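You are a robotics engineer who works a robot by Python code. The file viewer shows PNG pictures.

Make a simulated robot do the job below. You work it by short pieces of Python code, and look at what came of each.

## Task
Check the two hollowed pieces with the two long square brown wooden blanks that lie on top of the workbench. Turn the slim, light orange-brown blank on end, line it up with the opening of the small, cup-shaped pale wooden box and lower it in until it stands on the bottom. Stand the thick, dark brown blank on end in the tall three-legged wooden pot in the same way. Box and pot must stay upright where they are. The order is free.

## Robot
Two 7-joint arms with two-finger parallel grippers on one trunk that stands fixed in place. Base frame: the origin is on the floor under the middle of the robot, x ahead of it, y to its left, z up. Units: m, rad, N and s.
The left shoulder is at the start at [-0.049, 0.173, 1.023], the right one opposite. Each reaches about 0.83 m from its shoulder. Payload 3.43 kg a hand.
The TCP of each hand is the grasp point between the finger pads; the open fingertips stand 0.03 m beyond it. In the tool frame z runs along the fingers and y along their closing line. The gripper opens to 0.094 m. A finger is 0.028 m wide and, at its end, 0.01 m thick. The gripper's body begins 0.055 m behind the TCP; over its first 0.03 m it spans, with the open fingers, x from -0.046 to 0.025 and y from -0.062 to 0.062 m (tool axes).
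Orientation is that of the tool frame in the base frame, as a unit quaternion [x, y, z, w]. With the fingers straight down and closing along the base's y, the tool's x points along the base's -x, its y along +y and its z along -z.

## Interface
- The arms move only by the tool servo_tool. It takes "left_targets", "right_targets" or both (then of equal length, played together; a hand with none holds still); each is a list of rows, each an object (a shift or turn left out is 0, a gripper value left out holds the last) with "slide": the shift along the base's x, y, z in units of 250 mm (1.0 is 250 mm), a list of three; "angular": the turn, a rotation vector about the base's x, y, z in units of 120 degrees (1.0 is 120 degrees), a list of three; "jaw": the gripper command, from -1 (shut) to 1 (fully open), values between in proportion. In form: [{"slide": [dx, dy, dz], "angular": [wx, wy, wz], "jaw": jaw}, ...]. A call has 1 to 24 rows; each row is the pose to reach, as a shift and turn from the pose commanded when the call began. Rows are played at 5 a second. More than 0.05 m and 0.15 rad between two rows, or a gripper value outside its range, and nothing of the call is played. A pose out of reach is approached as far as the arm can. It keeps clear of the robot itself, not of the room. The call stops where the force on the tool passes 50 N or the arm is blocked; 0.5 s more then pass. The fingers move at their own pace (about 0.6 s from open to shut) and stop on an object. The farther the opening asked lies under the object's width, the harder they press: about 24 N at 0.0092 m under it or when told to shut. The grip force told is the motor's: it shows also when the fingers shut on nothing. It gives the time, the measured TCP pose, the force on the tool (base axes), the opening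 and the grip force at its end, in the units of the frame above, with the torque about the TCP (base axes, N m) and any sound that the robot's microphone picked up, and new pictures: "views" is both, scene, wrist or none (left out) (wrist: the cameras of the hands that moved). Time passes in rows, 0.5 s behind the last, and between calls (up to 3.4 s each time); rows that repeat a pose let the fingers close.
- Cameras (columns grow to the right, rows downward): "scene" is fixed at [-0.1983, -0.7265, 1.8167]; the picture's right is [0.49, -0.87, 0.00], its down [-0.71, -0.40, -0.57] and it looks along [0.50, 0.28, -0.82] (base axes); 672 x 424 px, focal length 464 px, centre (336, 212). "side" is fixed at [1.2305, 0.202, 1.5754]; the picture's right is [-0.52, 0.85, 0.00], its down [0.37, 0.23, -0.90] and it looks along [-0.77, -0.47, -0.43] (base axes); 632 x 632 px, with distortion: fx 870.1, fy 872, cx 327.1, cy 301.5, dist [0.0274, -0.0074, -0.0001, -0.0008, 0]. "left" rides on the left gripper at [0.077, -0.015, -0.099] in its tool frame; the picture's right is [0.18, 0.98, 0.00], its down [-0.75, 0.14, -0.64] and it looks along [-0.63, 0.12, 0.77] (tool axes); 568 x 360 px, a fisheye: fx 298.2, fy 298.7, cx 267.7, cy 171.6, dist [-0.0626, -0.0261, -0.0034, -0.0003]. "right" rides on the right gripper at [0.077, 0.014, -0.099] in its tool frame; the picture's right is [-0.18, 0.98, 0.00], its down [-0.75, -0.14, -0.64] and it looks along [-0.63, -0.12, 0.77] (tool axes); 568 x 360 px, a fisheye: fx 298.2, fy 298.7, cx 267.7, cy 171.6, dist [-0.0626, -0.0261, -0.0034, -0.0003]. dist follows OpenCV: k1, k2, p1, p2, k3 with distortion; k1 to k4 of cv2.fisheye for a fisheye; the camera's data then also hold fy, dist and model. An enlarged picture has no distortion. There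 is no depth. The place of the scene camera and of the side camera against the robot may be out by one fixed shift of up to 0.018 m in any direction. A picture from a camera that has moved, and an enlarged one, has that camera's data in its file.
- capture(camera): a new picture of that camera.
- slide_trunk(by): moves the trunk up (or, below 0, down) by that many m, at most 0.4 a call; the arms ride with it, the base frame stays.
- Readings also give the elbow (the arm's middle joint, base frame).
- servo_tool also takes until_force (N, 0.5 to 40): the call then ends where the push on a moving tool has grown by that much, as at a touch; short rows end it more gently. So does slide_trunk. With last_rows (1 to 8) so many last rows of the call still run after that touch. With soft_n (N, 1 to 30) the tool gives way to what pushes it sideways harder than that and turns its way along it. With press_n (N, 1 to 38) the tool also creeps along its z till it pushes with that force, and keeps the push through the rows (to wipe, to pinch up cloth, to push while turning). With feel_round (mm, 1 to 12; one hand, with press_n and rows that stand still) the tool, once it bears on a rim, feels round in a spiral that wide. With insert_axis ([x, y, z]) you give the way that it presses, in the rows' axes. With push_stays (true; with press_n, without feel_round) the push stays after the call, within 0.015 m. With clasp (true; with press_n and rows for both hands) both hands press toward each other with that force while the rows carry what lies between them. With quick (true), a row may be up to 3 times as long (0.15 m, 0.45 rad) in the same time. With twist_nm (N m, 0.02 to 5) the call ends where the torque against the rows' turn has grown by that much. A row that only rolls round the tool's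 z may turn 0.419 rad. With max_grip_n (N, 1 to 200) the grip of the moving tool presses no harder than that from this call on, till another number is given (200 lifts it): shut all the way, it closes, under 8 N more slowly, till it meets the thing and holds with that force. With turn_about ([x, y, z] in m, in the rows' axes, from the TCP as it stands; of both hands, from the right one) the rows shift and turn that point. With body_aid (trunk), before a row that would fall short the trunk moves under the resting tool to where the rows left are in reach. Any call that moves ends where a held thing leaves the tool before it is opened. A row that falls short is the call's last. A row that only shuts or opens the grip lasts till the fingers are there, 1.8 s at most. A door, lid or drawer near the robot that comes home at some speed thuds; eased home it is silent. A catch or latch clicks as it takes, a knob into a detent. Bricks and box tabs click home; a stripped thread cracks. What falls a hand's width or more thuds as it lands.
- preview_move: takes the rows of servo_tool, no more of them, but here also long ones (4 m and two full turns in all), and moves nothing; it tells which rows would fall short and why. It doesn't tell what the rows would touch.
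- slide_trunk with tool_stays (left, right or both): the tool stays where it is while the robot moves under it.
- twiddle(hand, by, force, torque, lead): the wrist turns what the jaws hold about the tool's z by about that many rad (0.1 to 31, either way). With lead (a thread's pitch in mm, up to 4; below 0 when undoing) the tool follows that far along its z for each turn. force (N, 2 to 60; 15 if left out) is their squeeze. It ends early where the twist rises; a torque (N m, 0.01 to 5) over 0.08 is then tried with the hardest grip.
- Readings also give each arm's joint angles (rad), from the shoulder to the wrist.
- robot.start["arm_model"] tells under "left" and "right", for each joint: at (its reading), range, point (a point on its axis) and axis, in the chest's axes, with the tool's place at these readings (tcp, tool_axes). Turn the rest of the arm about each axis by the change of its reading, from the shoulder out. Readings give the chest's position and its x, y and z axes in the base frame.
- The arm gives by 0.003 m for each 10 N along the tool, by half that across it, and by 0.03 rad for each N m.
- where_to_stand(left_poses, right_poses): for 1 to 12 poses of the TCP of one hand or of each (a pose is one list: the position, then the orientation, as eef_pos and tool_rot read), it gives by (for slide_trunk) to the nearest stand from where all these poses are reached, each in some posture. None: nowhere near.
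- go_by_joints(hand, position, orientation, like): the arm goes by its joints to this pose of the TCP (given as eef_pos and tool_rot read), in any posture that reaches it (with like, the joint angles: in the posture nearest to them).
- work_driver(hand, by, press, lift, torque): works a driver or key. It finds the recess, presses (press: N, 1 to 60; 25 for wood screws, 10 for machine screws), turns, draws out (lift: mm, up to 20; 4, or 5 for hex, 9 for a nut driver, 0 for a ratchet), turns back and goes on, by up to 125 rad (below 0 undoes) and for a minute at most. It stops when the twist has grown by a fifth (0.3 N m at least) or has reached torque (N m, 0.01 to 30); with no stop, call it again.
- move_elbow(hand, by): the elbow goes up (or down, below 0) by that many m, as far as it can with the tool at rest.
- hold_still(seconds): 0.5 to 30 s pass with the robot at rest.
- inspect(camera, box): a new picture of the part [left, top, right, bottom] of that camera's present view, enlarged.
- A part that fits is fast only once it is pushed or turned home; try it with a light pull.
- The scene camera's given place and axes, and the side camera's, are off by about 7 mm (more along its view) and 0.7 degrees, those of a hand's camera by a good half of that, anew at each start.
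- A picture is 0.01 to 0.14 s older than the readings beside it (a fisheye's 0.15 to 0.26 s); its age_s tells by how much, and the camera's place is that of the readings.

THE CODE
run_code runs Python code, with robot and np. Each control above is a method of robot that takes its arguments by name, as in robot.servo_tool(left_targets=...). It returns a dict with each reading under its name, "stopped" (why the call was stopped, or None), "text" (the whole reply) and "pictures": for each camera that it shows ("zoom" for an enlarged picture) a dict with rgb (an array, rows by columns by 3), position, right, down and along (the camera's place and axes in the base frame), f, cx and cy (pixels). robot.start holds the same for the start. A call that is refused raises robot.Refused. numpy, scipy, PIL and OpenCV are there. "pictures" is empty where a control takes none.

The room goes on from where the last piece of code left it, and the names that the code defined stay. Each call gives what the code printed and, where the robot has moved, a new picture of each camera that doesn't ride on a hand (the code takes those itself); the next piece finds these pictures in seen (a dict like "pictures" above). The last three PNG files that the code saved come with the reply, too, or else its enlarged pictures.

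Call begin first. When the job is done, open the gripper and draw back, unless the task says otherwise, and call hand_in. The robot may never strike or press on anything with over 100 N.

Request:
begin()

```text
The code runs in /workdir/runs/start0.
time: 0.0
left_eef_pos: [0.2931, -0.0506, 1.2499]
left_tool_rot: [-0.001, 1.0, -0.001, -0.001]
left_ft_force: [-0.5, 0.1, -0.5]
left_torque: [0.01, 0.02, 0.04]
left_grip_width: 0.0941
left_gripper_force: 0.1
left_joint angles: [-1.175, 0.539, -0.534, 0.84, -0.091, 1.95, 0.639]
left_elbow: [0.0776, 0.1016, 1.3106]
right_eef_pos: [0.2238, -0.2858, 1.2511]
right_tool_rot: [-0.001, 1.0, 0.0, 0.0]
right_ft_force: [0.7, -0.2, -1.0]
right_torque: [0.01, 0.03, 0.04]
right_grip_width: 0.0941
right_gripper_force: 0.0
right_joint angles: [0.19, -0.234, 0.295, 1.379, -0.305, 1.878, -0.03]
right_elbow: [-0.0486, -0.2683, 1.331]
trunk travel left (down, up): [-0.298, 0.037]
chest position: [-0.0793, -0.0005, 1.0278]
chest axes: [[0.9921, 0.0002, -0.1251], [-0.0002, 1.0, 0.0], [0.1251, 0.0, 0.9921]]
at 0 s; pictures: scene, side
```

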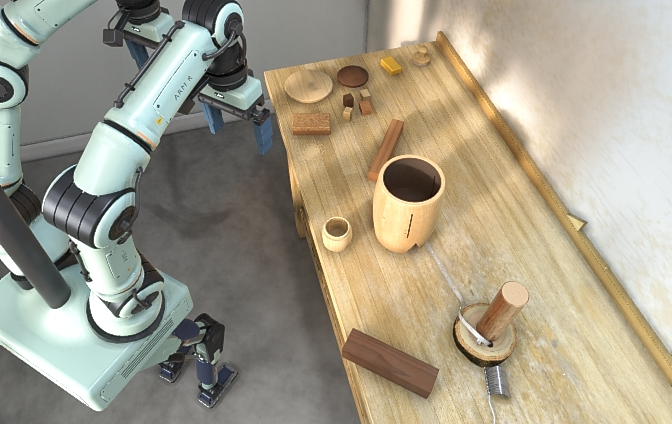

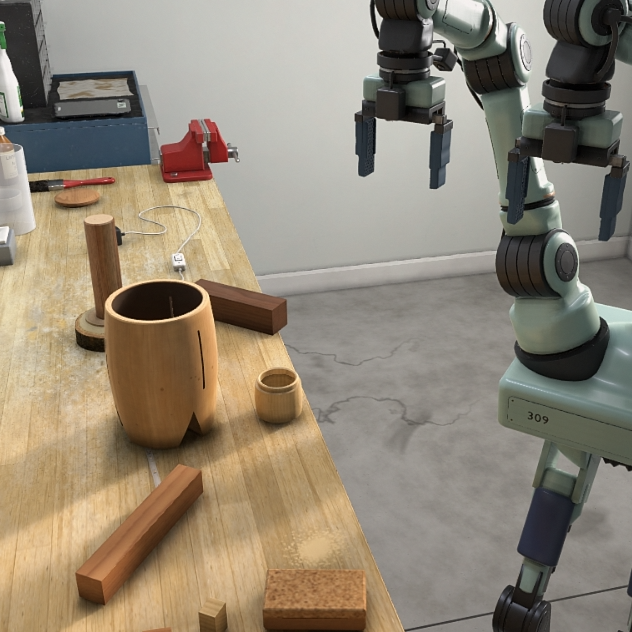

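```python
import json, cv2
from PIL import Image
print(robot.start.keys())
for k,v in robot.start['pictures'].items():
    print(k,{a:b for a,b in v.items() if a!='rgb'})
print(json.dumps(robot.start['arm_model'],default=str)[:3000])
r=robot.inspect(camera='scene',box=[300,100,500,280])
print({a:b for a,b in r['pictures']['zoom'].items() if a!='rgb'})
r2=robot.inspect(camera='scene',box=[320,270,540,420])
r3=robot.inspect(camera='side',box=[60,250,330,620])
```

```text
dict_keys(['stopped', 'text', 'time', 'left_eef_pos', 'left_tool_rot', 'left_ft_force', 'left_torque', 'left_grip_width', 'left_gripper_force', 'left_joint angles', 'left_elbow', 'right_eef_pos', 'right_tool_rot', 'right_ft_force', 'right_torque', 'right_grip_width', 'right_gripper_force', 'right_joint angles', 'right_elbow', 'trunk travel left (down, up)', 'chest position', 'chest axes', 'pictures', 'arm_model'])
scene {'position': array([-0.1983, -0.7265,  1.8167]), 'right': array([ 0.4919, -0.8707,  0.    ]), 'down': array([-0.7144, -0.4036, -0.5717]), 'along': array([ 0.4977,  0.2812, -0.8205]), 'f': 464.4, 'cx': 336.0, 'cy': 212.0, 'age_s': 0.064}
right {'position': array([ 0.1467, -0.271 ,  1.3492]), 'right': array([1.846e-01, 9.828e-01, 8.000e-04]), 'down': array([ 0.7541, -0.1422,  0.6412]), 'along': array([ 0.6303, -0.1177, -0.7674]), 'f': 298.2, 'cx': 267.7, 'cy': 171.6, 'fy': 298.7, 'dist': array([-0.0626, -0.0261, -0.0034, -0.0003]), 'model': 'fisheye', 'age_s': 0.196}
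left {'position': array([ 0.2158, -0.0645,  1.3508]), 'right': array([-1.859e-01,  9.825e-01, -8.000e-04]), 'down': array([0.7537, 0.1432, 0.6413]), 'along': array([ 0.6303,  0.1186, -0.7672]), 'f': 298.2, 'cx': 267.7, 'cy': 171.6, 'fy': 298.7, 'dist': array([-0.0626, -0.0261, -0.0034, -0.0003]), 'model': 'fisheye', 'age_s': 0.25}
side {'position': array([1.2305, 0.202 , 1.5754]), 'right': array([-0.5224,  0.8527,  0.    ]), 'down': array([ 0.3701,  0.2267, -0.9009]), 'along': array([-0.7682, -0.4706, -0.4341]), 'f': 870.1, 'cx': 327.1, 'cy': 301.5, 'fy': 872.0, 'dist': array([ 0.0274, -0.0074, -0.0001, -0.0008,  0.    ]), 'model': 'radial', 'age_s': 0.097}
{"left": {"at": [-1.17391, 0.53878, -0.53337, 0.8395, -0.09146, 1.95041, 0.63809], "range": [[-2.25147, 2.25147], [-1.46608, 2.05949], [-2.56563, 2.56563], [0.03491, 2.56563], [-2.86234, 2.86234], [-2.00713, 2.00713], [-3.00197, 3.00197]], "point": [[0.03, 0.1192, -0.1485], [0.03, 0.1734, 0.0], [0.0492, 0.1589, 0.0937], [0.1207, 0.1034, 0.3034], [0.1742, 0.0613, 0.3789], [0.3146, -0.0505, 0.4723], [0.3234, -0.0506, 0.4029]], "axis": [[0.0, 0.3429, 0.9394], [0.9223, 0.3631, -0.1325], [-0.1983, 0.1503, -0.9686], [0.6255, 0.7802, -0.007], [-0.6941, 0.5523, -0.4618], [0.5904, 0.8037, 0.0739], [-0.1255, 0.0009, 0.9921]], "slides": [false, false, false, false, false, false, false], "tcp": [0.3404, -0.0507, 0.269], "tool_axes": [[-0.9921, -0.0008, -0.1255], [-0.0007, 1.0, -0.001], [0.1255, -0.0009, -0.9921]]}, "right": {"at": [0.19024, -0.23353, 0.29548, 1.37811, -0.30543, 1.87728, -0.03002], "range": [[-2.25147, 2.25147], [-1.46608, 2.05949], [-2.56563, 2.56563], [0.03491, 2.56563], [-2.86234, 2.86234], [-2.00713, 2.00713], [-3.00197, 3.00197]], "point": [[0.03, -0.1192, -0.1485], [0.03, -0.1734, 0.0], [0.008, -0.2017, 0.0898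], [-0.0089, -0.2668, 0.3082], [0.063, -0.2799, 0.3788], [0.2467, -0.2858, 0.4636], [0.2555, -0.2858, 0.3941]], "axis": [[0.0, 0.3429, -0.9394], [0.1892, 0.9224, 0.3367], [-0.2273, -0.2925, 0.9289], [-0.0972, 0.9559, 0.2772], [0.9075, -0.0292, 0.419], [0.0302, 0.9995, 0.0044], [0.1257, 0.0006, -0.9921]], "slides": [false, false, false, false, false, false, false], "tcp": [0.2724, -0.2857, 0.2602], "tool_axes": [[-0.9921, 0.0005, -0.1257], [0.0004, 1.0, 0.0006], [0.1257, 0.0006, -0.9921]]}}
{'position': array([-0.1983, -0.7265,  1.8167]), 'right': array([ 0.4919, -0.8707,  0.    ]), 'down': array([-0.7144, -0.4036, -0.5717]), 'along': array([ 0.4977,  0.2812, -0.8205]), 'f': 1093.9, 'cx': 185.2, 'cy': 263.8, 'age_s': 0.064}
at 0 s; pictures: 002_zoom.png, 003_zoom.png, 004_zoom.png
```

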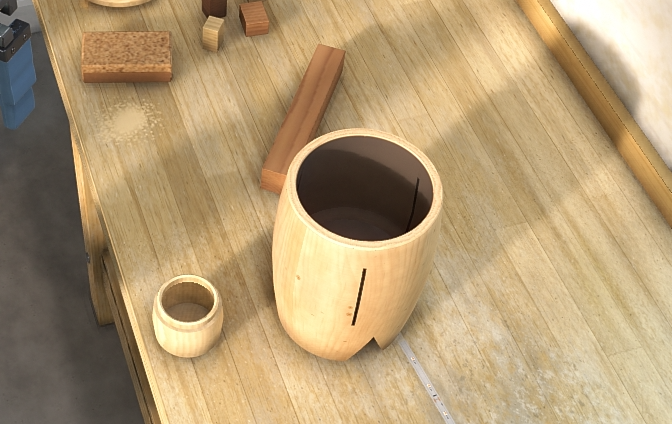

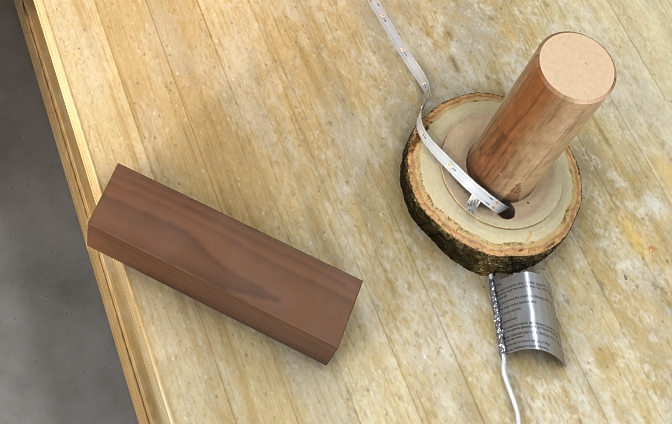

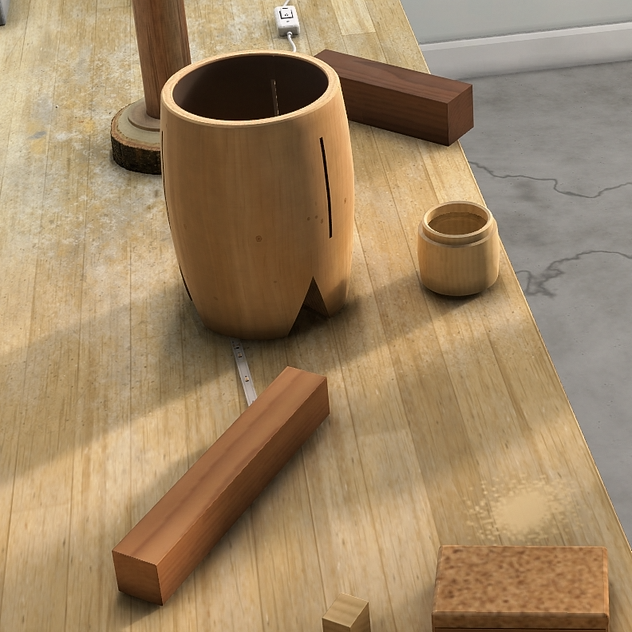

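```python
from scipy.spatial.transform import Rotation as Rot
def ray(p,u,v):
    R=np.stack([p['right'],p['down'],p['along']],1)
    K=np.array([[p['f'],0,p['cx']],[0,p.get('fy',p['f']),p['cy']],[0,0,1.]])
    m=p.get('model')
    pt=np.array([[[u,v]]],float)
    if m=='fisheye': xy=cv2.fisheye.undistortPoints(pt,K,np.array(p['dist'],float))[0,0]
    elif m=='radial': xy=cv2.undistortPoints(pt,K,np.array(p['dist'],float))[0,0]
    else: xy=np.array([(u-p['cx'])/K[0,0],(v-p['cy'])/K[1,1]])
    d=R@np.array([xy[0],xy[1],1.]); return np.array(p['position'],float),d/np.linalg.norm(d)
def proj(p,X):
    R=np.stack([p['right'],p['down'],p['along']],1)
    X=np.atleast_2d(np.array(X,float)); c=(X-p['position'])@R
    K=np.array([[p['f'],0,p['cx']],[0,p.get('fy',p['f']),p['cy']],[0,0,1.]])
    m=p.get('model')
    if m=='fisheye': uv=cv2.fisheye.projectPoints(c.reshape(-1,1,3),np.zeros(3),np.zeros(3),K,np.array(p['dist'],float))[0].reshape(-1,2)
    elif m=='radial': uv=cv2.projectPoints(c.reshape(-1,1,3),np.zeros(3),np.zeros(3),K,np.array(p['dist'],float))[0].reshape(-1,2)
    else: uv=np.stack([c[:,0]/c[:,2]*K[0,0]+K[0,2],c[:,1]/c[:,2]*K[1,1]+K[1,2]],1)
    return uv
def tri(obs):
    A=np.zeros((3,3));b=np.zeros(3);rs=[]
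    for p,u,v in obs:
        o,d=ray(p,u,v);M=np.eye(3)-np.outer(d,d);A+=M;b+=M@o;rs.append((o,d))
    X=np.linalg.solve(A,b)
    return X,[float(np.linalg.norm(np.cross(X-o,d))) for o,d in rs]
def onz(p,u,v,z):
    o,d=ray(p,u,v);return o+d*(z-o[2])/d[2]
np.set_printoptions(precision=4,suppress=True,linewidth=150)
S1=r['pictures']['zoom'];S2=r2['pictures']['zoom'];D1=r3['pictures']['zoom']
# slim blank: near-end top corners etc
print('slim far(+y) end top corners')
print(tri([(S1,319,44),(D1,158,564)]))
print(tri([(S1,346,51),(D1,112,551)]))
print('slim near end'); print(tri([(S1,262,169),(D1,327,377)]))
print('box rim centre',tri([(S1,187,299),(D1,457,219)]))
print('pot rim centre',tri([(S1,364,187),(D1,251,88)]))
print('dark', tri([(S2,119,164),(D1,449,101)]), tri([(S2,88,221),(D1,472,84)]), tri([(S2,363,281),(D1,300,60)]),tri([(S2,337,347),(D1,325,49)]))
print(tri([(S2,87,245),(D1,473,126)]))
```

```text
slim far(+y) end top corners
(array([ 0.7332, -0.3894,  0.8818]), [0.002594204384391038, 0.002594204384390792])
(array([ 0.7396, -0.4231,  0.8812]), [0.0032830745777960514, 0.0032830745777959573])
slim near end
(array([ 0.5227, -0.42  ,  0.8837]), [0.0028630675761006385, 0.0028630675761008332])
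box rim centre (array([ 0.3161, -0.4411,  0.9121]), [0.0027787535361765243, 0.0027787535361765547])
pot rim centre (array([ 0.4224, -0.5649,  1.0495]), [0.0038600019674476637, 0.0038600019674476798])
dark (array([ 0.121 , -0.5872,  0.9065]), [0.0007524497639960744, 0.0007524497639959874]) (array([ 0.0745, -0.5889,  0.9061]), [0.00199568942309495, 0.0019956894230950773]) (array([ 0.1294, -0.7726,  0.9106]), [0.00210688628946691, 0.0021068862894666643]) (array([ 0.0831, -0.7752,  0.9049]), [0.0031498998859243008, 0.003149899885924337])
(array([ 0.0735, -0.5894,  0.8566]), [0.002115343920828724, 0.002115343920828748])
at 0 s; pictures: none, as the robot has not moved
```

```python
def zoom(cam,box):
    return robot.inspect(camera=cam,box=list(map(int,box)))['pictures']['zoom']
Sb=zoom('scene',[282,200,394,270])
Db=zoom('side',[226,343,332,449])
Rw=robot.capture(camera='right')['pictures']['right']
Image.fromarray(Sb['rgb']).save('a.png');Image.fromarray(Db['rgb']).save('b.png');Image.fromarray(Rw['rgb']).save('c.png')
```

```text
at 0 s; pictures: a.png, b.png, c.png
```

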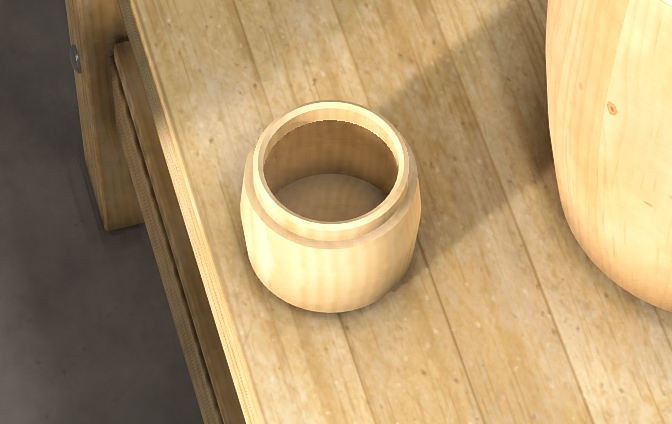

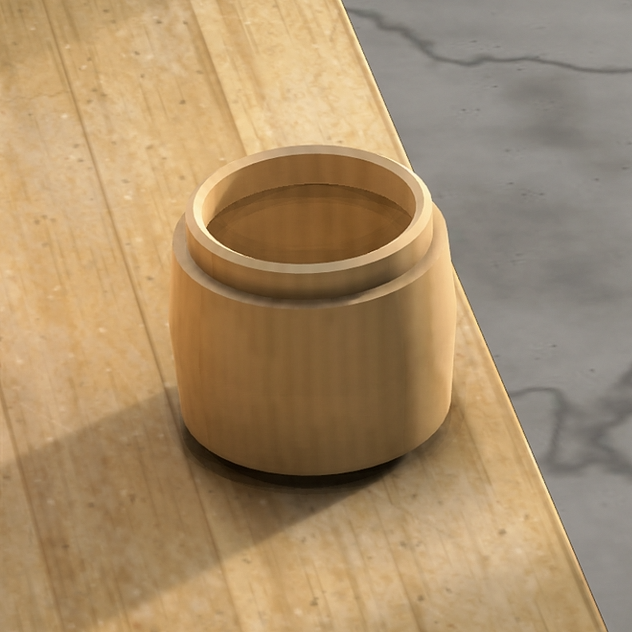

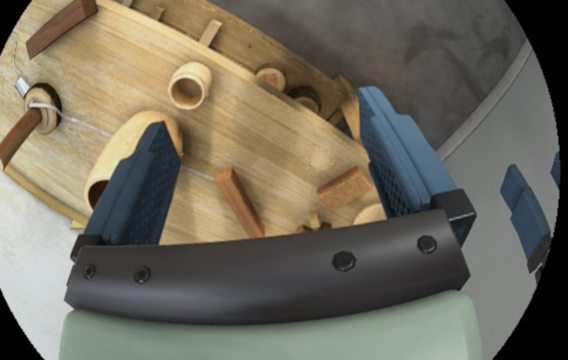

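```python
X,_=tri([(Sb,331,165),(Db,309,208)]);print(X,_)
print('inner dia',213/Db['f']*np.dot(X-Db['position'],Db['along']),135/Sb['f']*np.dot(X-Sb['position'],Sb['along']))
print('outer dia',284/Db['f']*np.dot(X-Db['position'],Db['along']))
P=np.array([0.4224,-0.5649,1.0495])
print('pot inner',156/D1['f']*np.dot(P-D1['position'],D1['along']),'outer rim',180/D1['f']*np.dot(P-D1['position'],D1['along']))
a=onz(D1,158,564,0.8815);b=onz(D1,112,551,0.8815);c=onz(D1,327,377,0.8815);d=onz(D1,288,366,0.8815)
print(a,b,c,d,np.linalg.norm(a-b),np.linalg.norm(c-d),np.linalg.norm(a-c))
AM=robot.start['arm_model']
def chest(rd):
    return np.array(rd['chest position']),np.array(rd['chest axes']).T
def fk(hand,q,ch):
    m=AM[hand];R=np.eye(3);t=np.zeros(3);pts=[]
    for i in range(7):
        p=np.array(m['point'][i]);ax=np.array(m['axis'][i]);ax=ax/np.linalg.norm(ax)
        pts.append(R@p+t)
        Ri=Rot.from_rotvec(ax*(q[i]-m['at'][i])).as_matrix()
        t=R@(p-Ri@p)+t;R=R@Ri
    tcp=R@np.array(m['tcp'])+t;T=R@np.array(m['tool_axes']).T
    c,C=ch
    return C@tcp+c,C@T,[C@p+c for p in pts]
st=robot.start
print(st['chest axes'])
print(fk('right',st['right_joint angles'],chest(st)))
print(fk('right',st['right_joint angles'],(np.array(st['chest position']),np.array(st['chest axes']))))
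```

```text
[ 0.3158 -0.4416  0.9118] [0.00216813297337733, 0.0021681329733771477]
inner dia 0.05309401947380233 0.0522499295838316
outer dia 0.07079202596506977
pot inner 0.1263600783237381 outer rim 0.14580009037354397
[ 0.7339 -0.3923  0.8815] [ 0.7409 -0.4263  0.8815] [ 0.5215 -0.4248  0.8815] [ 0.5263 -0.4593  0.8815] 0.034724198544648734 0.03484077070848766 0.21482641643499617
[[0.9921, 0.0002, -0.1251], [-0.0002, 1.0, 0.0], [0.1251, 0.0, 0.9921]]
(array([ 0.2232, -0.2861,  1.2517]), array([[-1.    ,  0.0003, -0.0006],
       [ 0.0003,  1.    ,  0.001 ],
       [ 0.0006,  0.0009, -1.    ]]), [array([-0.0681, -0.1197,  0.8767]), array([-0.0495, -0.1739,  1.024 ]), array([-0.0601, -0.2022,  1.1159]), array([-0.0497, -0.2673,  1.3347]), array([ 0.0305, -0.2804,  1.3957]), array([ 0.2234, -0.2863,  1.4567]), array([ 0.2234, -0.2862,  1.3867])])
(array([ 0.158 , -0.2862,  1.3198]), array([[-0.9688,  0.0004,  0.2477],
       [ 0.0007,  1.    ,  0.0009],
       [-0.2477,  0.001 , -0.9688]]), [array([-0.031 , -0.1197,  0.8842]), array([-0.0496, -0.1739,  1.0316]), array([-0.0827, -0.2022,  1.1179]), array([-0.1269, -0.2673,  1.3324]), array([-0.0644, -0.2804,  1.4114]), array([ 0.1073, -0.2864,  1.5185]), array([ 0.1247, -0.2863,  1.4506])])
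at 0 s; pictures: none, as the robot has not moved
```

```python
Sp=zoom('scene',[330,150,500,258])
im=(np.clip(Sp['rgb']/255.,0,1)**0.5*255).astype(np.uint8)
Image.fromarray(im).save('a.png')
Dg=zoom('side',[330,0,632,260]);Image.fromarray(Dg['rgb']).save('b.png')
Sg=zoom('scene',[90,0,330,160]);Image.fromarray(Sg['rgb']).save('c.png')
```

```text
at 0 s; pictures: a.png, b.png, c.png
```

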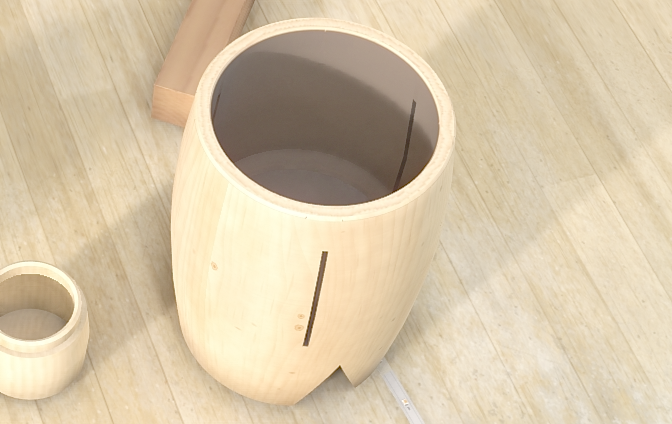

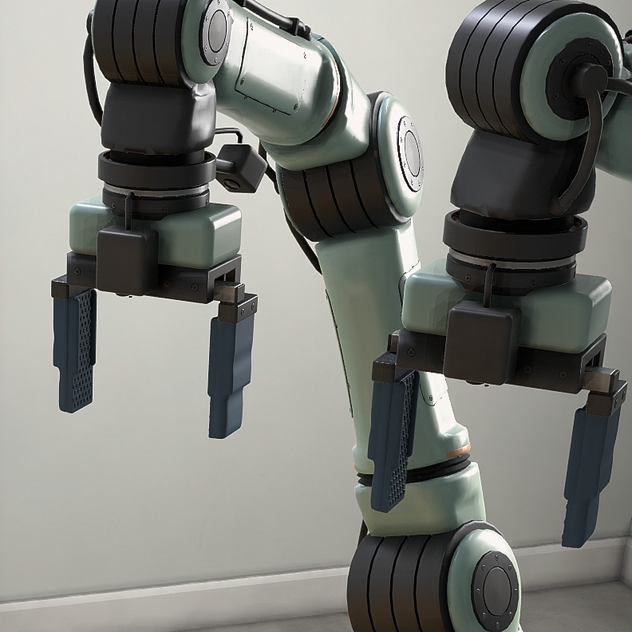

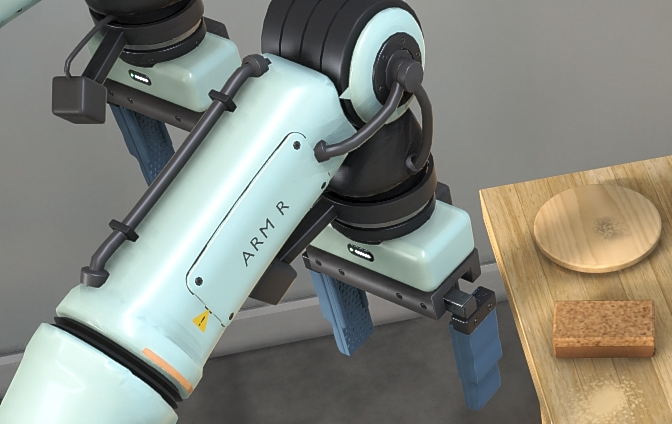

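```python
o,d=ray(Sp,295,149)
for z in [0.87,0.88,0.89,0.90,0.91,0.92]:
    X=o+d*(z-o[2])/d[2];print(z,np.linalg.norm(X[:2]-P[:2]))
from scipy.optimize import least_squares
def toolR(head,th,camtop=True):
    h=np.array([np.cos(head),np.sin(head),0]);up=np.array([0,0,1.])
    z=np.cos(th)*h-np.sin(th)*up;x=np.sin(th)*h+np.cos(th)*up
    if not camtop:x=-x
    return np.stack([x,np.cross(z,x),z],1)
def ik(hand,p,R,ch,q0,w=0.0,qref=None):
    rg=np.array(AM[hand]['range']);lo=rg[:,0]+0.03;hi=rg[:,1]-0.03
    def f(q):
        t,T,_=fk(hand,q,ch)
        e=[t-p,0.2*Rot.from_matrix(T@R.T).as_rotvec()]
        if w: e.append(w*(q-(q0 if qref is None else qref)))
        return np.concatenate(e)
    s=least_squares(f,np.clip(q0,lo+1e-3,hi-1e-3),bounds=(lo,hi),max_nfev=60)
    return s.x,np.linalg.norm(f(s.x)[:6])
def iks(hand,p,R,ch,n=20):
    rg=np.array(AM[hand]['range']);rs=np.random.RandomState(0);out=[]
    for i in range(n):
        q,e=ik(hand,p,R,ch,rs.uniform(rg[:,0],rg[:,1])*0.9)
        if e<0.002: out.append((q,fk(hand,q,ch)[2][3]))
    return out
ch0=chest(st)
D=np.radians
def show(name,p,R,ch=None,n=16,hand='right'):
    print(name)
    for q,e in sorted(iks(hand,np.array(p),R,ch or ch0,n),key=lambda s:-s[1][2]):print('  ',np.round(q,2),'elbow',np.round(e,3))
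show('dark grasp',[0.1,-0.61,0.885],toolR(D(-87),D(45)))
show('slim grasp',[0.60,-0.43,0.885],toolR(D(8.7),D(45)))
show('pot above',[0.42,-0.565,1.23],toolR(D(-40),D(45),False))
def pose(p,R):return list(map(float,p))+list(map(float,Rot.from_matrix(R).as_quat()))
for th in (45,55,65,75):
  for x in (0.56,0.62):
    print(th,x,robot.where_to_stand(right_poses=[pose([x,-0.44+(x-0.53)*0.15,0.885],toolR(D(8.7),D(th)))])['text'])
```

```text
0.87 0.11582822744831717
0.88 0.10791642564055044
0.89 0.10001642215150156
0.9 0.09213125205207973
0.91 0.0842650795829555
0.92 0.07642377115336141
dark grasp
   [ 0.72  0.12 -0.39  2.28 -2.47  0.46 -0.33] elbow [ 0.03  -0.336  1.293]
   [ 0.99  0.11 -0.1   2.28 -2.43  0.48 -0.39] elbow [ 0.021 -0.341  1.293]
   [ 1.    0.11 -0.09  2.28 -2.43  0.48 -0.39] elbow [ 0.021 -0.341  1.293]
   [ 1.17  0.11  0.09  2.28  0.74 -0.49  2.71] elbow [ 0.016 -0.343  1.293]
   [ 1.32  0.12  0.25  2.28 -2.39  0.5  -0.45] elbow [ 0.011 -0.346  1.292]
   [ 0.31  0.16 -0.83  2.28  0.57 -0.41  2.96] elbow [ 0.049 -0.327  1.292]
   [ 1.51  0.13  0.45  2.28 -2.36  0.52 -0.49] elbow [ 0.004 -0.349  1.292]
   [ 0.12  0.21 -1.05  2.28 -2.68  0.38 -0.04] elbow [ 0.066 -0.319  1.29 ]
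   [-0.01  0.28 -1.22  2.28  0.29 -0.35 -2.97] elbow [ 0.086 -0.309  1.286]
   [ 2.1   0.23  1.11  2.28  0.88 -0.64  2.46] elbow [-0.035 -0.368  1.283]
   [-0.05  0.32 -1.28  2.28  0.2  -0.33 -2.86] elbow [ 0.096 -0.305  1.283]
   [ 2.22  0.31  1.27  2.28  0.92 -0.71  2.37] elbow [-0.057 -0.379  1.275]
   [-0.16  0.66 -1.57  2.28 -0.61 -0.42 -1.85] elbow [ 0.18  -0.265  1.235]
   [-0.81 -0.66 -1.57  2.28 -2.18  1.02 -1.07] elbow [-0.137 -0.419  1.217]
   [-0.88 -1.14 -1.35  2.28  0.88 -1.43  1.75] elbow [-0.2   -0.453  1.093]
slim grasp
   [ 0.31  0.82 -0.28  1.01 -2.3  -0.56 -1.29] elbow [ 0.212 -0.323  1.145]
   [ 0.24  0.84 -0.42  1.01  0.98  0.61  1.8 ] elbow [ 0.218 -0.312  1.145]
   [ 0.16  0.87 -0.62  1.01 -1.97 -0.68 -1.41] elbow [ 0.227 -0.296  1.142]
   [ 0.45  0.81  0.01  1.01 -2.64 -0.49 -1.11] elbow [ 0.199 -0.346  1.141]
   [0.47 0.81 0.06 1.01 0.44 0.49 2.06] elbow [ 0.197 -0.35   1.14 ]
   [ 0.52  0.81  0.16  1.01 -2.83 -0.47 -1.  ] elbow [ 0.194 -0.357  1.137]
   [ 0.83  0.95  0.9   1.01  2.38 -0.54 -0.39] elbow [ 0.167 -0.405  1.092]
   [ 0.85  0.97  0.96  1.01  2.31 -0.56 -0.36] elbow [ 0.166 -0.408  1.087]
   [-2.22 -1.1  -1.87  1.01  1.92 -0.7  -0.22] elbow [ 0.159 -0.42   1.053]
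   [-2.22 -1.1  -1.86  1.01  1.92 -0.7  -0.22] elbow [ 0.159 -0.42   1.052]
pot above
   [ 0.05  0.19 -0.53  0.95 -0.2   0.94  0.1 ] elbow [ 0.076 -0.301  1.295]
   [ 0.24  0.18 -0.26  0.95 -0.31  0.95  0.15] elbow [ 0.071 -0.309  1.293]
   [ 0.31  0.17 -0.17  0.95 -0.34  0.96  0.17] elbow [ 0.069 -0.312  1.292]
   [ 0.98  0.22  0.77  0.95 -0.69  1.03  0.32] elbow [ 0.056 -0.341  1.281]
   [ 1.05  0.23  0.88  0.95 -0.75  1.04  0.34] elbow [ 0.055 -0.346  1.279]
   [-1.87 -0.39 -1.69  0.95 -1.15  1.2   0.46] elbow [ 0.051 -0.38   1.253]
   [ 1.28  0.4   1.47  0.95  1.98 -1.2  -2.68] elbow [ 0.051 -0.382  1.252]
45 0.56 by: 0.0
45 0.62 by: None
55 0.56 by: 0.0
55 0.62 by: None
65 0.56 by: 0.0
65 0.62 by: None
75 0.56 by: None
75 0.62 by: None
at 0 s; pictures: scene, side
```

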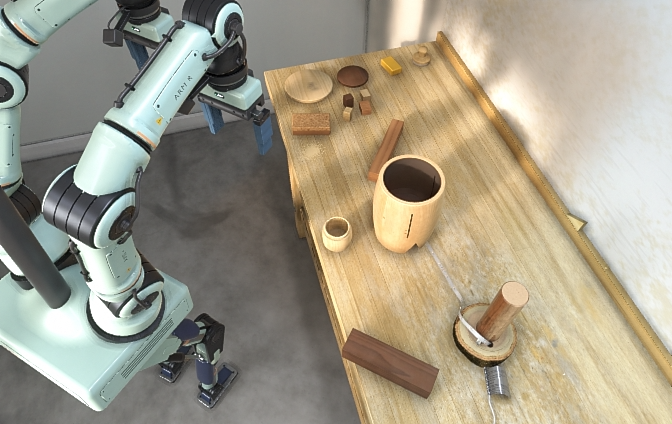

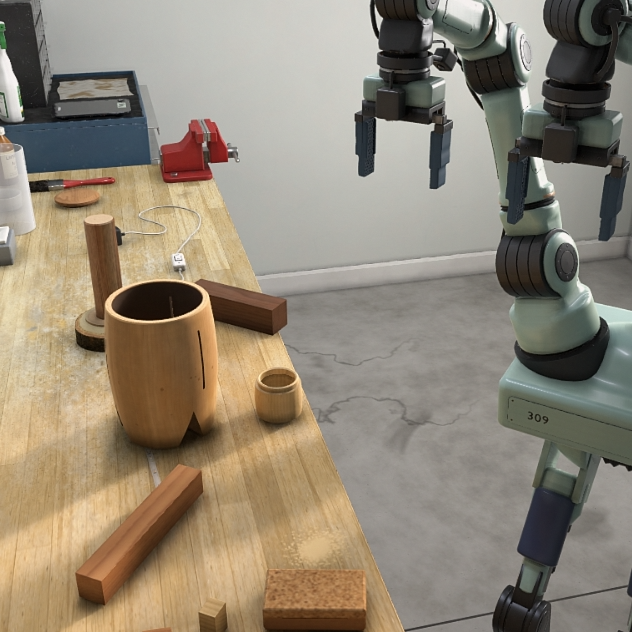

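```python
last=robot.start
def upd(r):
    global last
    last=r;return r
def cur(hand='right'):
    return np.array(last[hand+'_eef_pos']),Rot.from_quat(last[hand+'_tool_rot']).as_matrix()
def Q(hand='right'): return np.array(last[hand+'_joint angles'])
def rep(r,hand='right'):
    print('stop',r['stopped'],'t',r['time'],'p',r[hand+'_eef_pos'],'F',r[hand+'_ft_force'],'T',r[hand+'_torque'],'w',r[hand+'_grip_width'],'g',r[hand+'_gripper_force'],'q',r[hand+'_joint angles'],'el',r[hand+'_elbow'],'chest',r['chest position'])
def rows_to(p,R,hand='right',step=0.03,astep=0.1,jaw=None,n=None):
    p0,R0=cur(hand);dp=np.array(p)-p0;w=Rot.from_matrix(R@R0.T).as_rotvec()
    n=n or int(max(1,np.ceil(np.linalg.norm(dp)/step),np.ceil(np.linalg.norm(w)/astep)))
    rows=[]
    for i in range(1,n+1):
        s=i/n;row={'slide':list(map(float,dp*s/0.25)),'angular':list(map(float,w*s/D(120)))}
        if jaw is not None:row['jaw']=float(jaw)
        rows.append(row)
    return rows
def moveto(p,R=None,hand='right',step=0.03,astep=0.1,jaw=None,quiet=False,**kw):
    if R is None:R=cur(hand)[1]
    while True:
        rows=rows_to(p,R,hand,step,astep,jaw)
        r=upd(robot.servo_tool(**{hand+'_targets':rows[:24]},**kw))
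        if len(rows)<=24 or r['stopped']:break
    if not quiet or r['stopped']:rep(r,hand)
    return r
def cap(c): return robot.capture(camera=c)['pictures'][c]
def save(p,n,s=1):
    im=Image.fromarray(p['rgb'] if isinstance(p,dict) else p)
    if s!=1: im=im.resize((im.width*s,im.height*s),Image.BICUBIC)
    im.save(n)
pv=np.array([0.33,-0.45,1.17]);Rv=toolR(D(-35),D(45))
show('view',pv,Rv)
qv,e=ik('right',pv,Rv,ch0,np.array([0.4,0.2,-0.2,1.6,-2.6,-0.2,-0.3]),w=0.002);print(qv,e)
```

```text
view
   [ 1.32 -0.43  0.64  1.83  0.21  0.57  2.95] elbow [-0.016 -0.174  1.347]
   [ 1.4  -0.46  0.67  1.83 -2.83 -0.58 -0.27] elbow [-0.007 -0.164  1.345]
   [ 0.84 -0.33  0.36  1.83 -0.29  0.58 -2.92] elbow [-0.05  -0.222  1.345]
   [-1.7   0.48 -2.45  1.83  0.37  0.59  2.83] elbow [-0.002 -0.159  1.345]
   [ 1.69 -0.59  0.76  1.83  0.7   0.68  2.56] elbow [ 0.033 -0.126  1.334]
   [ 0.08 -0.31 -0.16  1.83  2.38 -0.71  0.58] elbow [-0.076 -0.283  1.328]
   [ 1.78 -0.64  0.77  1.83 -2.32 -0.73 -0.66] elbow [ 0.049 -0.115  1.327]
   [ 0.01 -0.31 -0.21  1.83 -0.8   0.72 -2.53] elbow [-0.078 -0.289  1.326]
   [-0.14 -0.33 -0.31  1.83  2.27 -0.76  0.66] elbow [-0.081 -0.302  1.32 ]
   [-0.77 -0.46 -0.67  1.83  1.95 -1.01  0.85] elbow [-0.087 -0.368  1.281]
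   [-1.01 -0.56 -0.75  1.83 -1.34  1.16 -2.24] elbow [-0.08  -0.402  1.253]
   [-1.17 -0.65 -0.77  1.83 -1.45  1.3  -2.2 ] elbow [-0.069 -0.427  1.226]
   [ 1.58  0.9   2.4   1.82  1.41 -1.7   0.92] elbow [-0.012 -0.472  1.146]
[ 1.3997 -0.4606  0.6714  1.8265 -2.8323 -0.5793 -0.2718] 8.716351547921019e-05
at 0 s; pictures: none, as the robot has not moved
```

```python
def pathcheck(q1,hand='right',n=8):
    q0=Q(hand);ch=chest(last)
    for s in np.linspace(0,1,n):
        t,T,pts=fk(hand,q0+(np.array(q1)-q0)*s,ch)
        print(round(s,2),'tcp',np.round(t,3),'z',np.round(T[:,2],2),'wrist',np.round(pts[5],3),'elbow',np.round(pts[3],3))
def gbj(p,R,like,hand='right'):
    r=upd(robot.go_by_joints(hand=hand,position=list(map(float,p)),orientation=list(map(float,Rot.from_matrix(R).as_quat())),like=list(map(float,like))))
    rep(r,hand);return r
pv=np.array([0.33,-0.45,1.19])
qv,e=ik('right',pv,Rv,ch0,np.array([0.01,-0.31,-0.21,1.83,-0.8,0.72,-2.53]),w=0.002);print(qv,e)
pathcheck(qv)
r=gbj(pv,Rv,qv);print(r['text'])
W=[];W.append(cap('right'));save(W[-1],'a.png',2)
```

```text
[-0.0081 -0.3136 -0.1987  1.7643 -0.7733  0.7862 -2.5686] 5.080824156507263e-06
0.0 tcp [ 0.223 -0.286  1.252] z [-0.  0. -1.] wrist [ 0.223 -0.286  1.457] elbow [-0.05  -0.267  1.335]
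0.14 tcp [ 0.245 -0.311  1.237] z [ 0.1  -0.07 -0.99] wrist [ 0.225 -0.297  1.441] elbow [-0.054 -0.27   1.334]
0.29 tcp [ 0.264 -0.338  1.226] z [ 0.19 -0.14 -0.97] wrist [ 0.225 -0.309  1.425] elbow [-0.058 -0.273  1.333]
0.43 tcp [ 0.281 -0.364  1.216] z [ 0.28 -0.21 -0.94] wrist [ 0.225 -0.321  1.408] elbow [-0.062 -0.276  1.332]
0.57 tcp [ 0.296 -0.39   1.208] z [ 0.36 -0.28 -0.89] wrist [ 0.223 -0.333  1.39 ] elbow [-0.066 -0.279  1.33 ]
0.71 tcp [ 0.309 -0.413  1.201] z [ 0.43 -0.33 -0.84] wrist [ 0.22  -0.345  1.372] elbow [-0.07  -0.283  1.329]
0.86 tcp [ 0.32  -0.433  1.195] z [ 0.51 -0.38 -0.77] wrist [ 0.216 -0.356  1.354] elbow [-0.074 -0.286  1.327]
1.0 tcp [ 0.33 -0.45  1.19] z [ 0.58 -0.41 -0.71] wrist [ 0.211 -0.367  1.335] elbow [-0.078 -0.29   1.326]
stop None t 3.4 p [0.3313, -0.4508, 1.1897] F [0.4, 1.3, -0.1] T [0.0, 0.0, 0.0] w 0.0941 g 0.1 q [-0.024, -0.316, -0.209, 1.758, -0.771, 0.799, -2.576] el [-0.0767, -0.29, 1.3242] chest [-0.0792, -0.0004, 1.0279]
time: 3.4
left_eef_pos: [0.2933, -0.0506, 1.2498]
left_tool_rot: [-0.001, 1.0, -0.001, -0.001]
left_ft_force: [0.1, 0.2, -0.1]
left_torque: [0.02, 0.01, -0.01]
left_grip_width: 0.0941
left_gripper_force: 0.1
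left_joint angles: [-1.175, 0.539, -0.534, 0.841, -0.091, 1.95, 0.639]
left_elbow: [0.0802, 0.1046, 1.3138]
right_eef_pos: [0.3313, -0.4508, 1.1897]
right_tool_rot: [0.882, -0.278, 0.362, 0.116]
right_ft_force: [0.4, 1.3, -0.1]
right_torque: [0.0, 0.0, 0.0]
right_grip_width: 0.0941
right_gripper_force: 0.1
right_joint angles: [-0.024, -0.316, -0.209, 1.758, -0.771, 0.799, -2.576]
right_elbow: [-0.0767, -0.29, 1.3242]
trunk travel left (down, up): [-0.298, 0.037]
chest position: [-0.0792, -0.0004, 1.0279]
chest axes: [[0.9921, 0.0, -0.1252], [0.0, 1.0, -0.0001], [0.1252, 0.0001, 0.9921]]
at 3 s; pictures: scene, side, a.png
```

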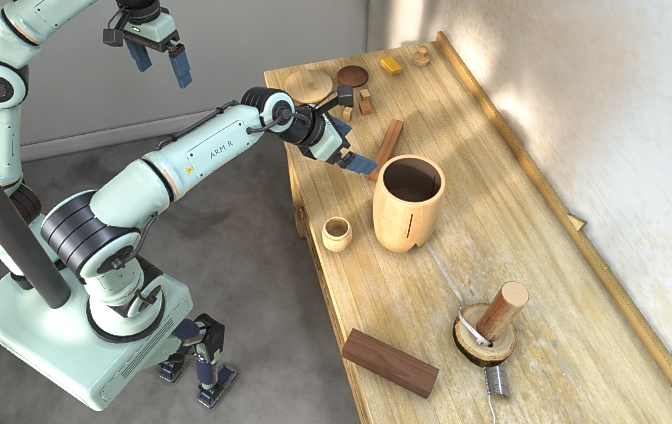

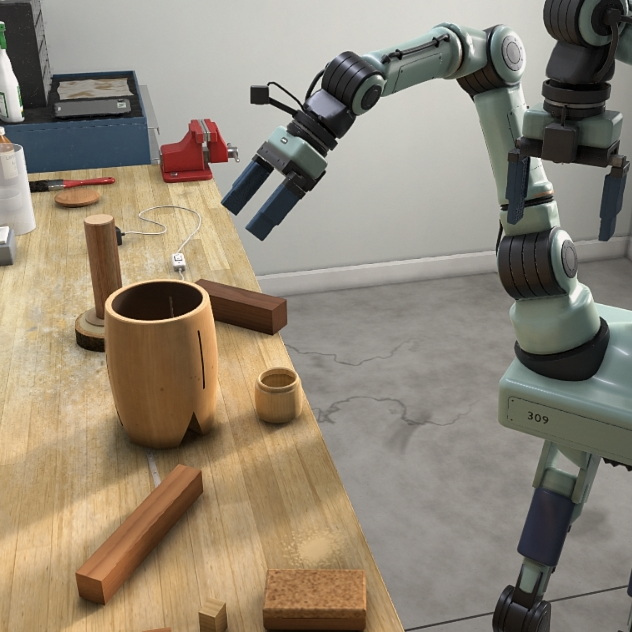

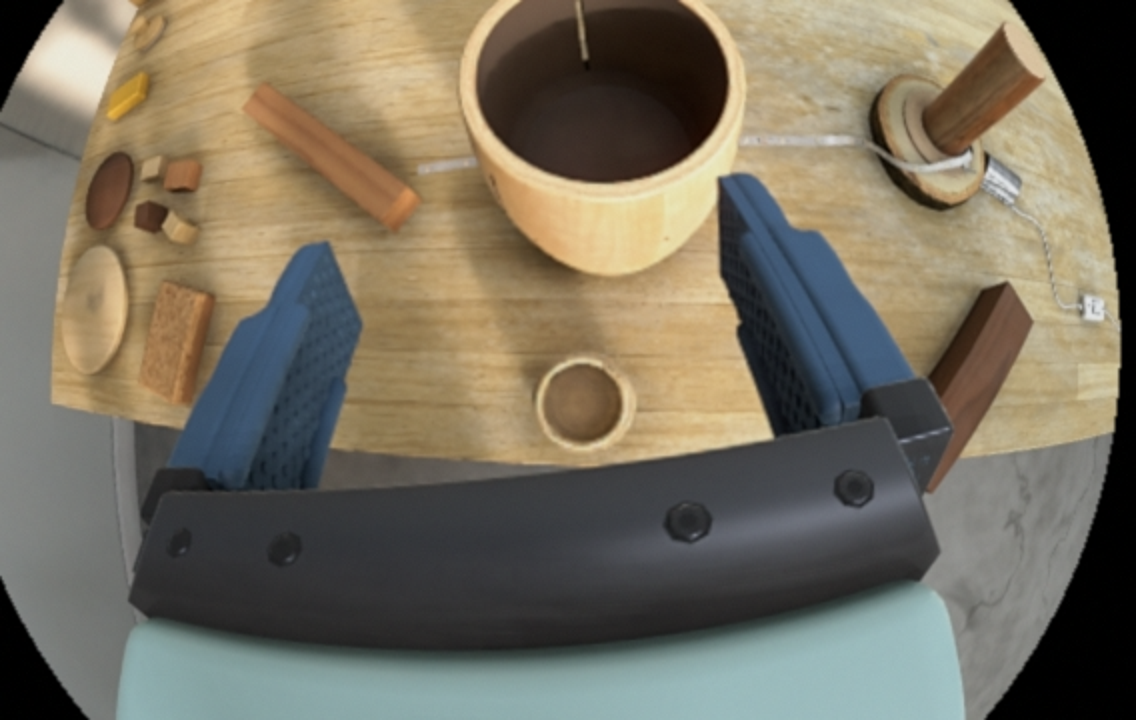

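```python
def zoom_at(cam,X,half=None,k=6):
    p=robot.start['pictures'][cam] if cam in('scene','side') else cap(cam)
    u,v=proj(p,X)[0];H,Wd=p['rgb'].shape[:2]
    hw,hh=Wd/k/2,H/k/2
    u=np.clip(u,hw,Wd-hw);v=np.clip(v,hh,H-hh)
    return zoom(cam,[round(u-hw),round(v-hh),round(u+hw),round(v+hh)])
def boxedges(c,R,h):
    s=np.array([[i,j,k] for i in(-1,1) for j in(-1,1) for k in(-1,1)])
    V=c+(s*h)@R.T
    return [(V[a],V[b]) for a in range(8) for b in range(a+1,8) if np.abs(s[a]-s[b]).sum()==2]
def draw(p,edges,col=(255,0,0),im=None,s=1):
    if im is None:
        im=p['rgb'].copy()
        if s!=1: im=cv2.resize(im,None,fx=s,fy=s,interpolation=cv2.INTER_CUBIC)
    for a,b in edges:
        uv=(proj(p,np.linspace(a,b,8))+0.5)*s-0.5
        cv2.polylines(im,[np.round(uv*16).astype(np.int32)],False,col,1,cv2.LINE_AA,4)
    return im
def fingers(hand='right'):
    p,R=cur(hand);w=last[hand+'_grip_width'];E=[]
    for sg in(-1,1):E+=boxedges(p+R@np.array([0,sg*(w/2+0.005),0.015]),R,np.array([0.014,0.005,0.015]))
    return E
def circle(c,r,n=36):
    a=np.linspace(0,2*np.pi,n+1);pts=np.array(c)+np.stack([r*np.cos(a),r*np.sin(a),0*a],1)
    return list(zip(pts[:-1],pts[1:]))
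p,R=cur()
A=zoom_at('side',p,k=5);B=zoom_at('scene',p,k=4)
save(draw(A,fingers()),'a.png');save(draw(B,fingers()),'b.png');save(draw(W[-1],fingers()+circle([0.3158,-0.4416,0.9118],0.0263)+circle(P,0.063),s=2),'c.png')
CAL=[(p,R,A,B)]
```

```text
at 3 s; pictures: a.png, b.png, c.png
```

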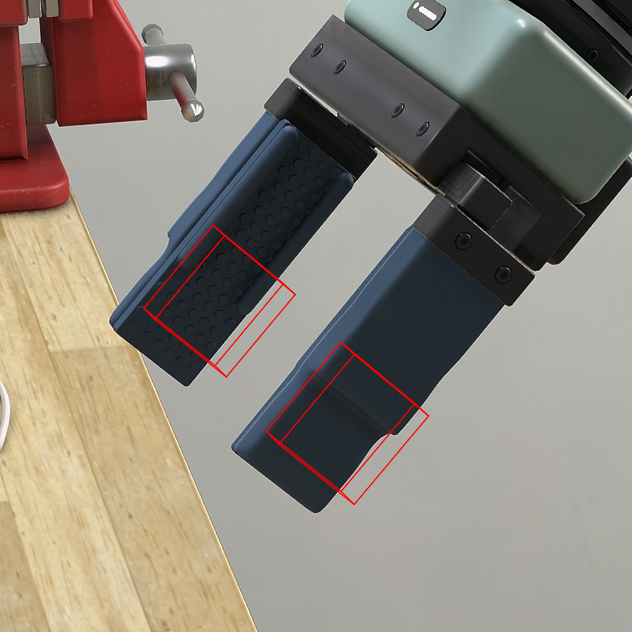

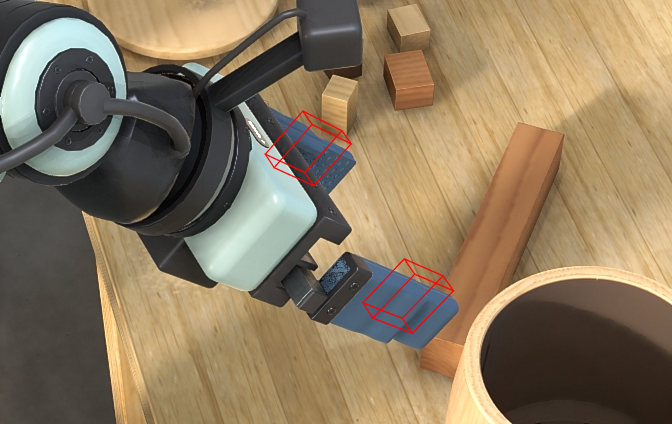

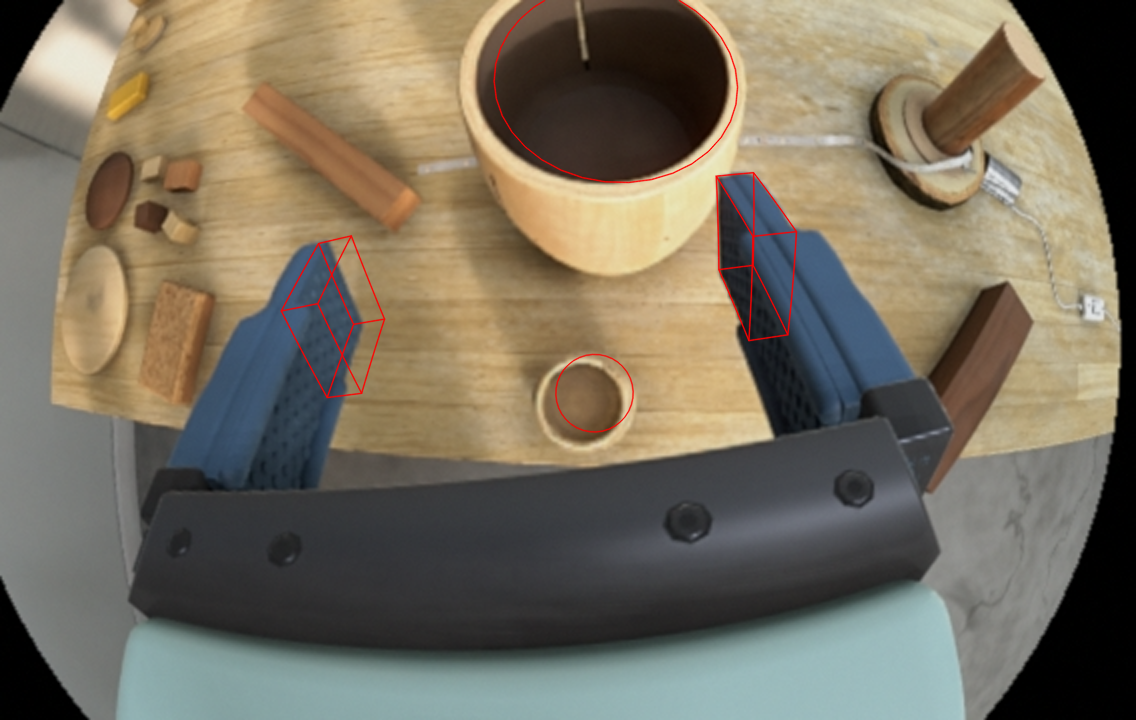

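```python
WP=[cur()]
def snap():
    robot.hold_still(seconds=0.5)
    upd(robot.hold_still(seconds=0.5))
    p,R=cur();w=cap('right');W.append(w);WP.append((p,R))
    A=zoom_at('side',p,k=5);B=zoom_at('scene',p,k=4);CAL.append((p,R,A,B));return w,A,B
moveto([0.43,-0.56,1.17],toolR(D(-40),D(45)));w,A,B=snap();save(w,'a.png',2)
moveto([0.45,-0.36,1.17],toolR(D(-20),D(45)))
moveto([0.52,-0.36,1.04],toolR(D(-15),D(45)));w,A,B=snap();save(w,'b.png',2)
moveto([0.30,-0.38,1.04],toolR(D(-25),D(45)));w,A,B=snap();save(w,'c.png',2)
```

```text
stop None t 4.9 p [0.4258, -0.56, 1.1696] F [-0.2, -0.1, 0.7] T [-0.05, 0.02, 0.01] w 0.0941 g 0.0 q [0.073, 0.148, -0.464, 1.22, -0.316, 0.721, -2.93] el [0.0655, -0.3008, 1.3011] chest [-0.0795, -0.0004, 1.0278]
stop None t 7.8 p [0.4498, -0.3594, 1.17] F [0.4, -0.2, 0.0] T [0.0, -0.02, 0.0] w 0.0941 g 0.1 q [-0.208, -0.026, -0.241, 1.585, -0.693, 0.716, -2.651] el [0.0202, -0.289, 1.3204] chest [-0.0793, -0.0006, 1.0278]
stop None t 9.3 p [0.5208, -0.3596, 1.0408] F [0.4, 0.8, -0.1] T [-0.01, 0.04, -0.01] w 0.0941 g 0.1 q [-0.051, 0.267, -0.265, 1.595, -0.578, 0.342, -2.756] el [0.1032, -0.2799, 1.289] chest [-0.0795, -0.0004, 1.0278]
stop None t 12.4 p [0.3012, -0.381, 1.0398] F [0.8, 0.1, -0.1] T [-0.01, -0.03, -0.03] w 0.0941 g 0.1 q [-0.183, -0.394, -0.401, 2.342, -1.421, 0.431, -1.977] el [-0.1013, -0.3094, 1.3134] chest [-0.0794, -0.0004, 1.0273]
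at 13 s; pictures: scene, side, a.png, b.png, c.png
```

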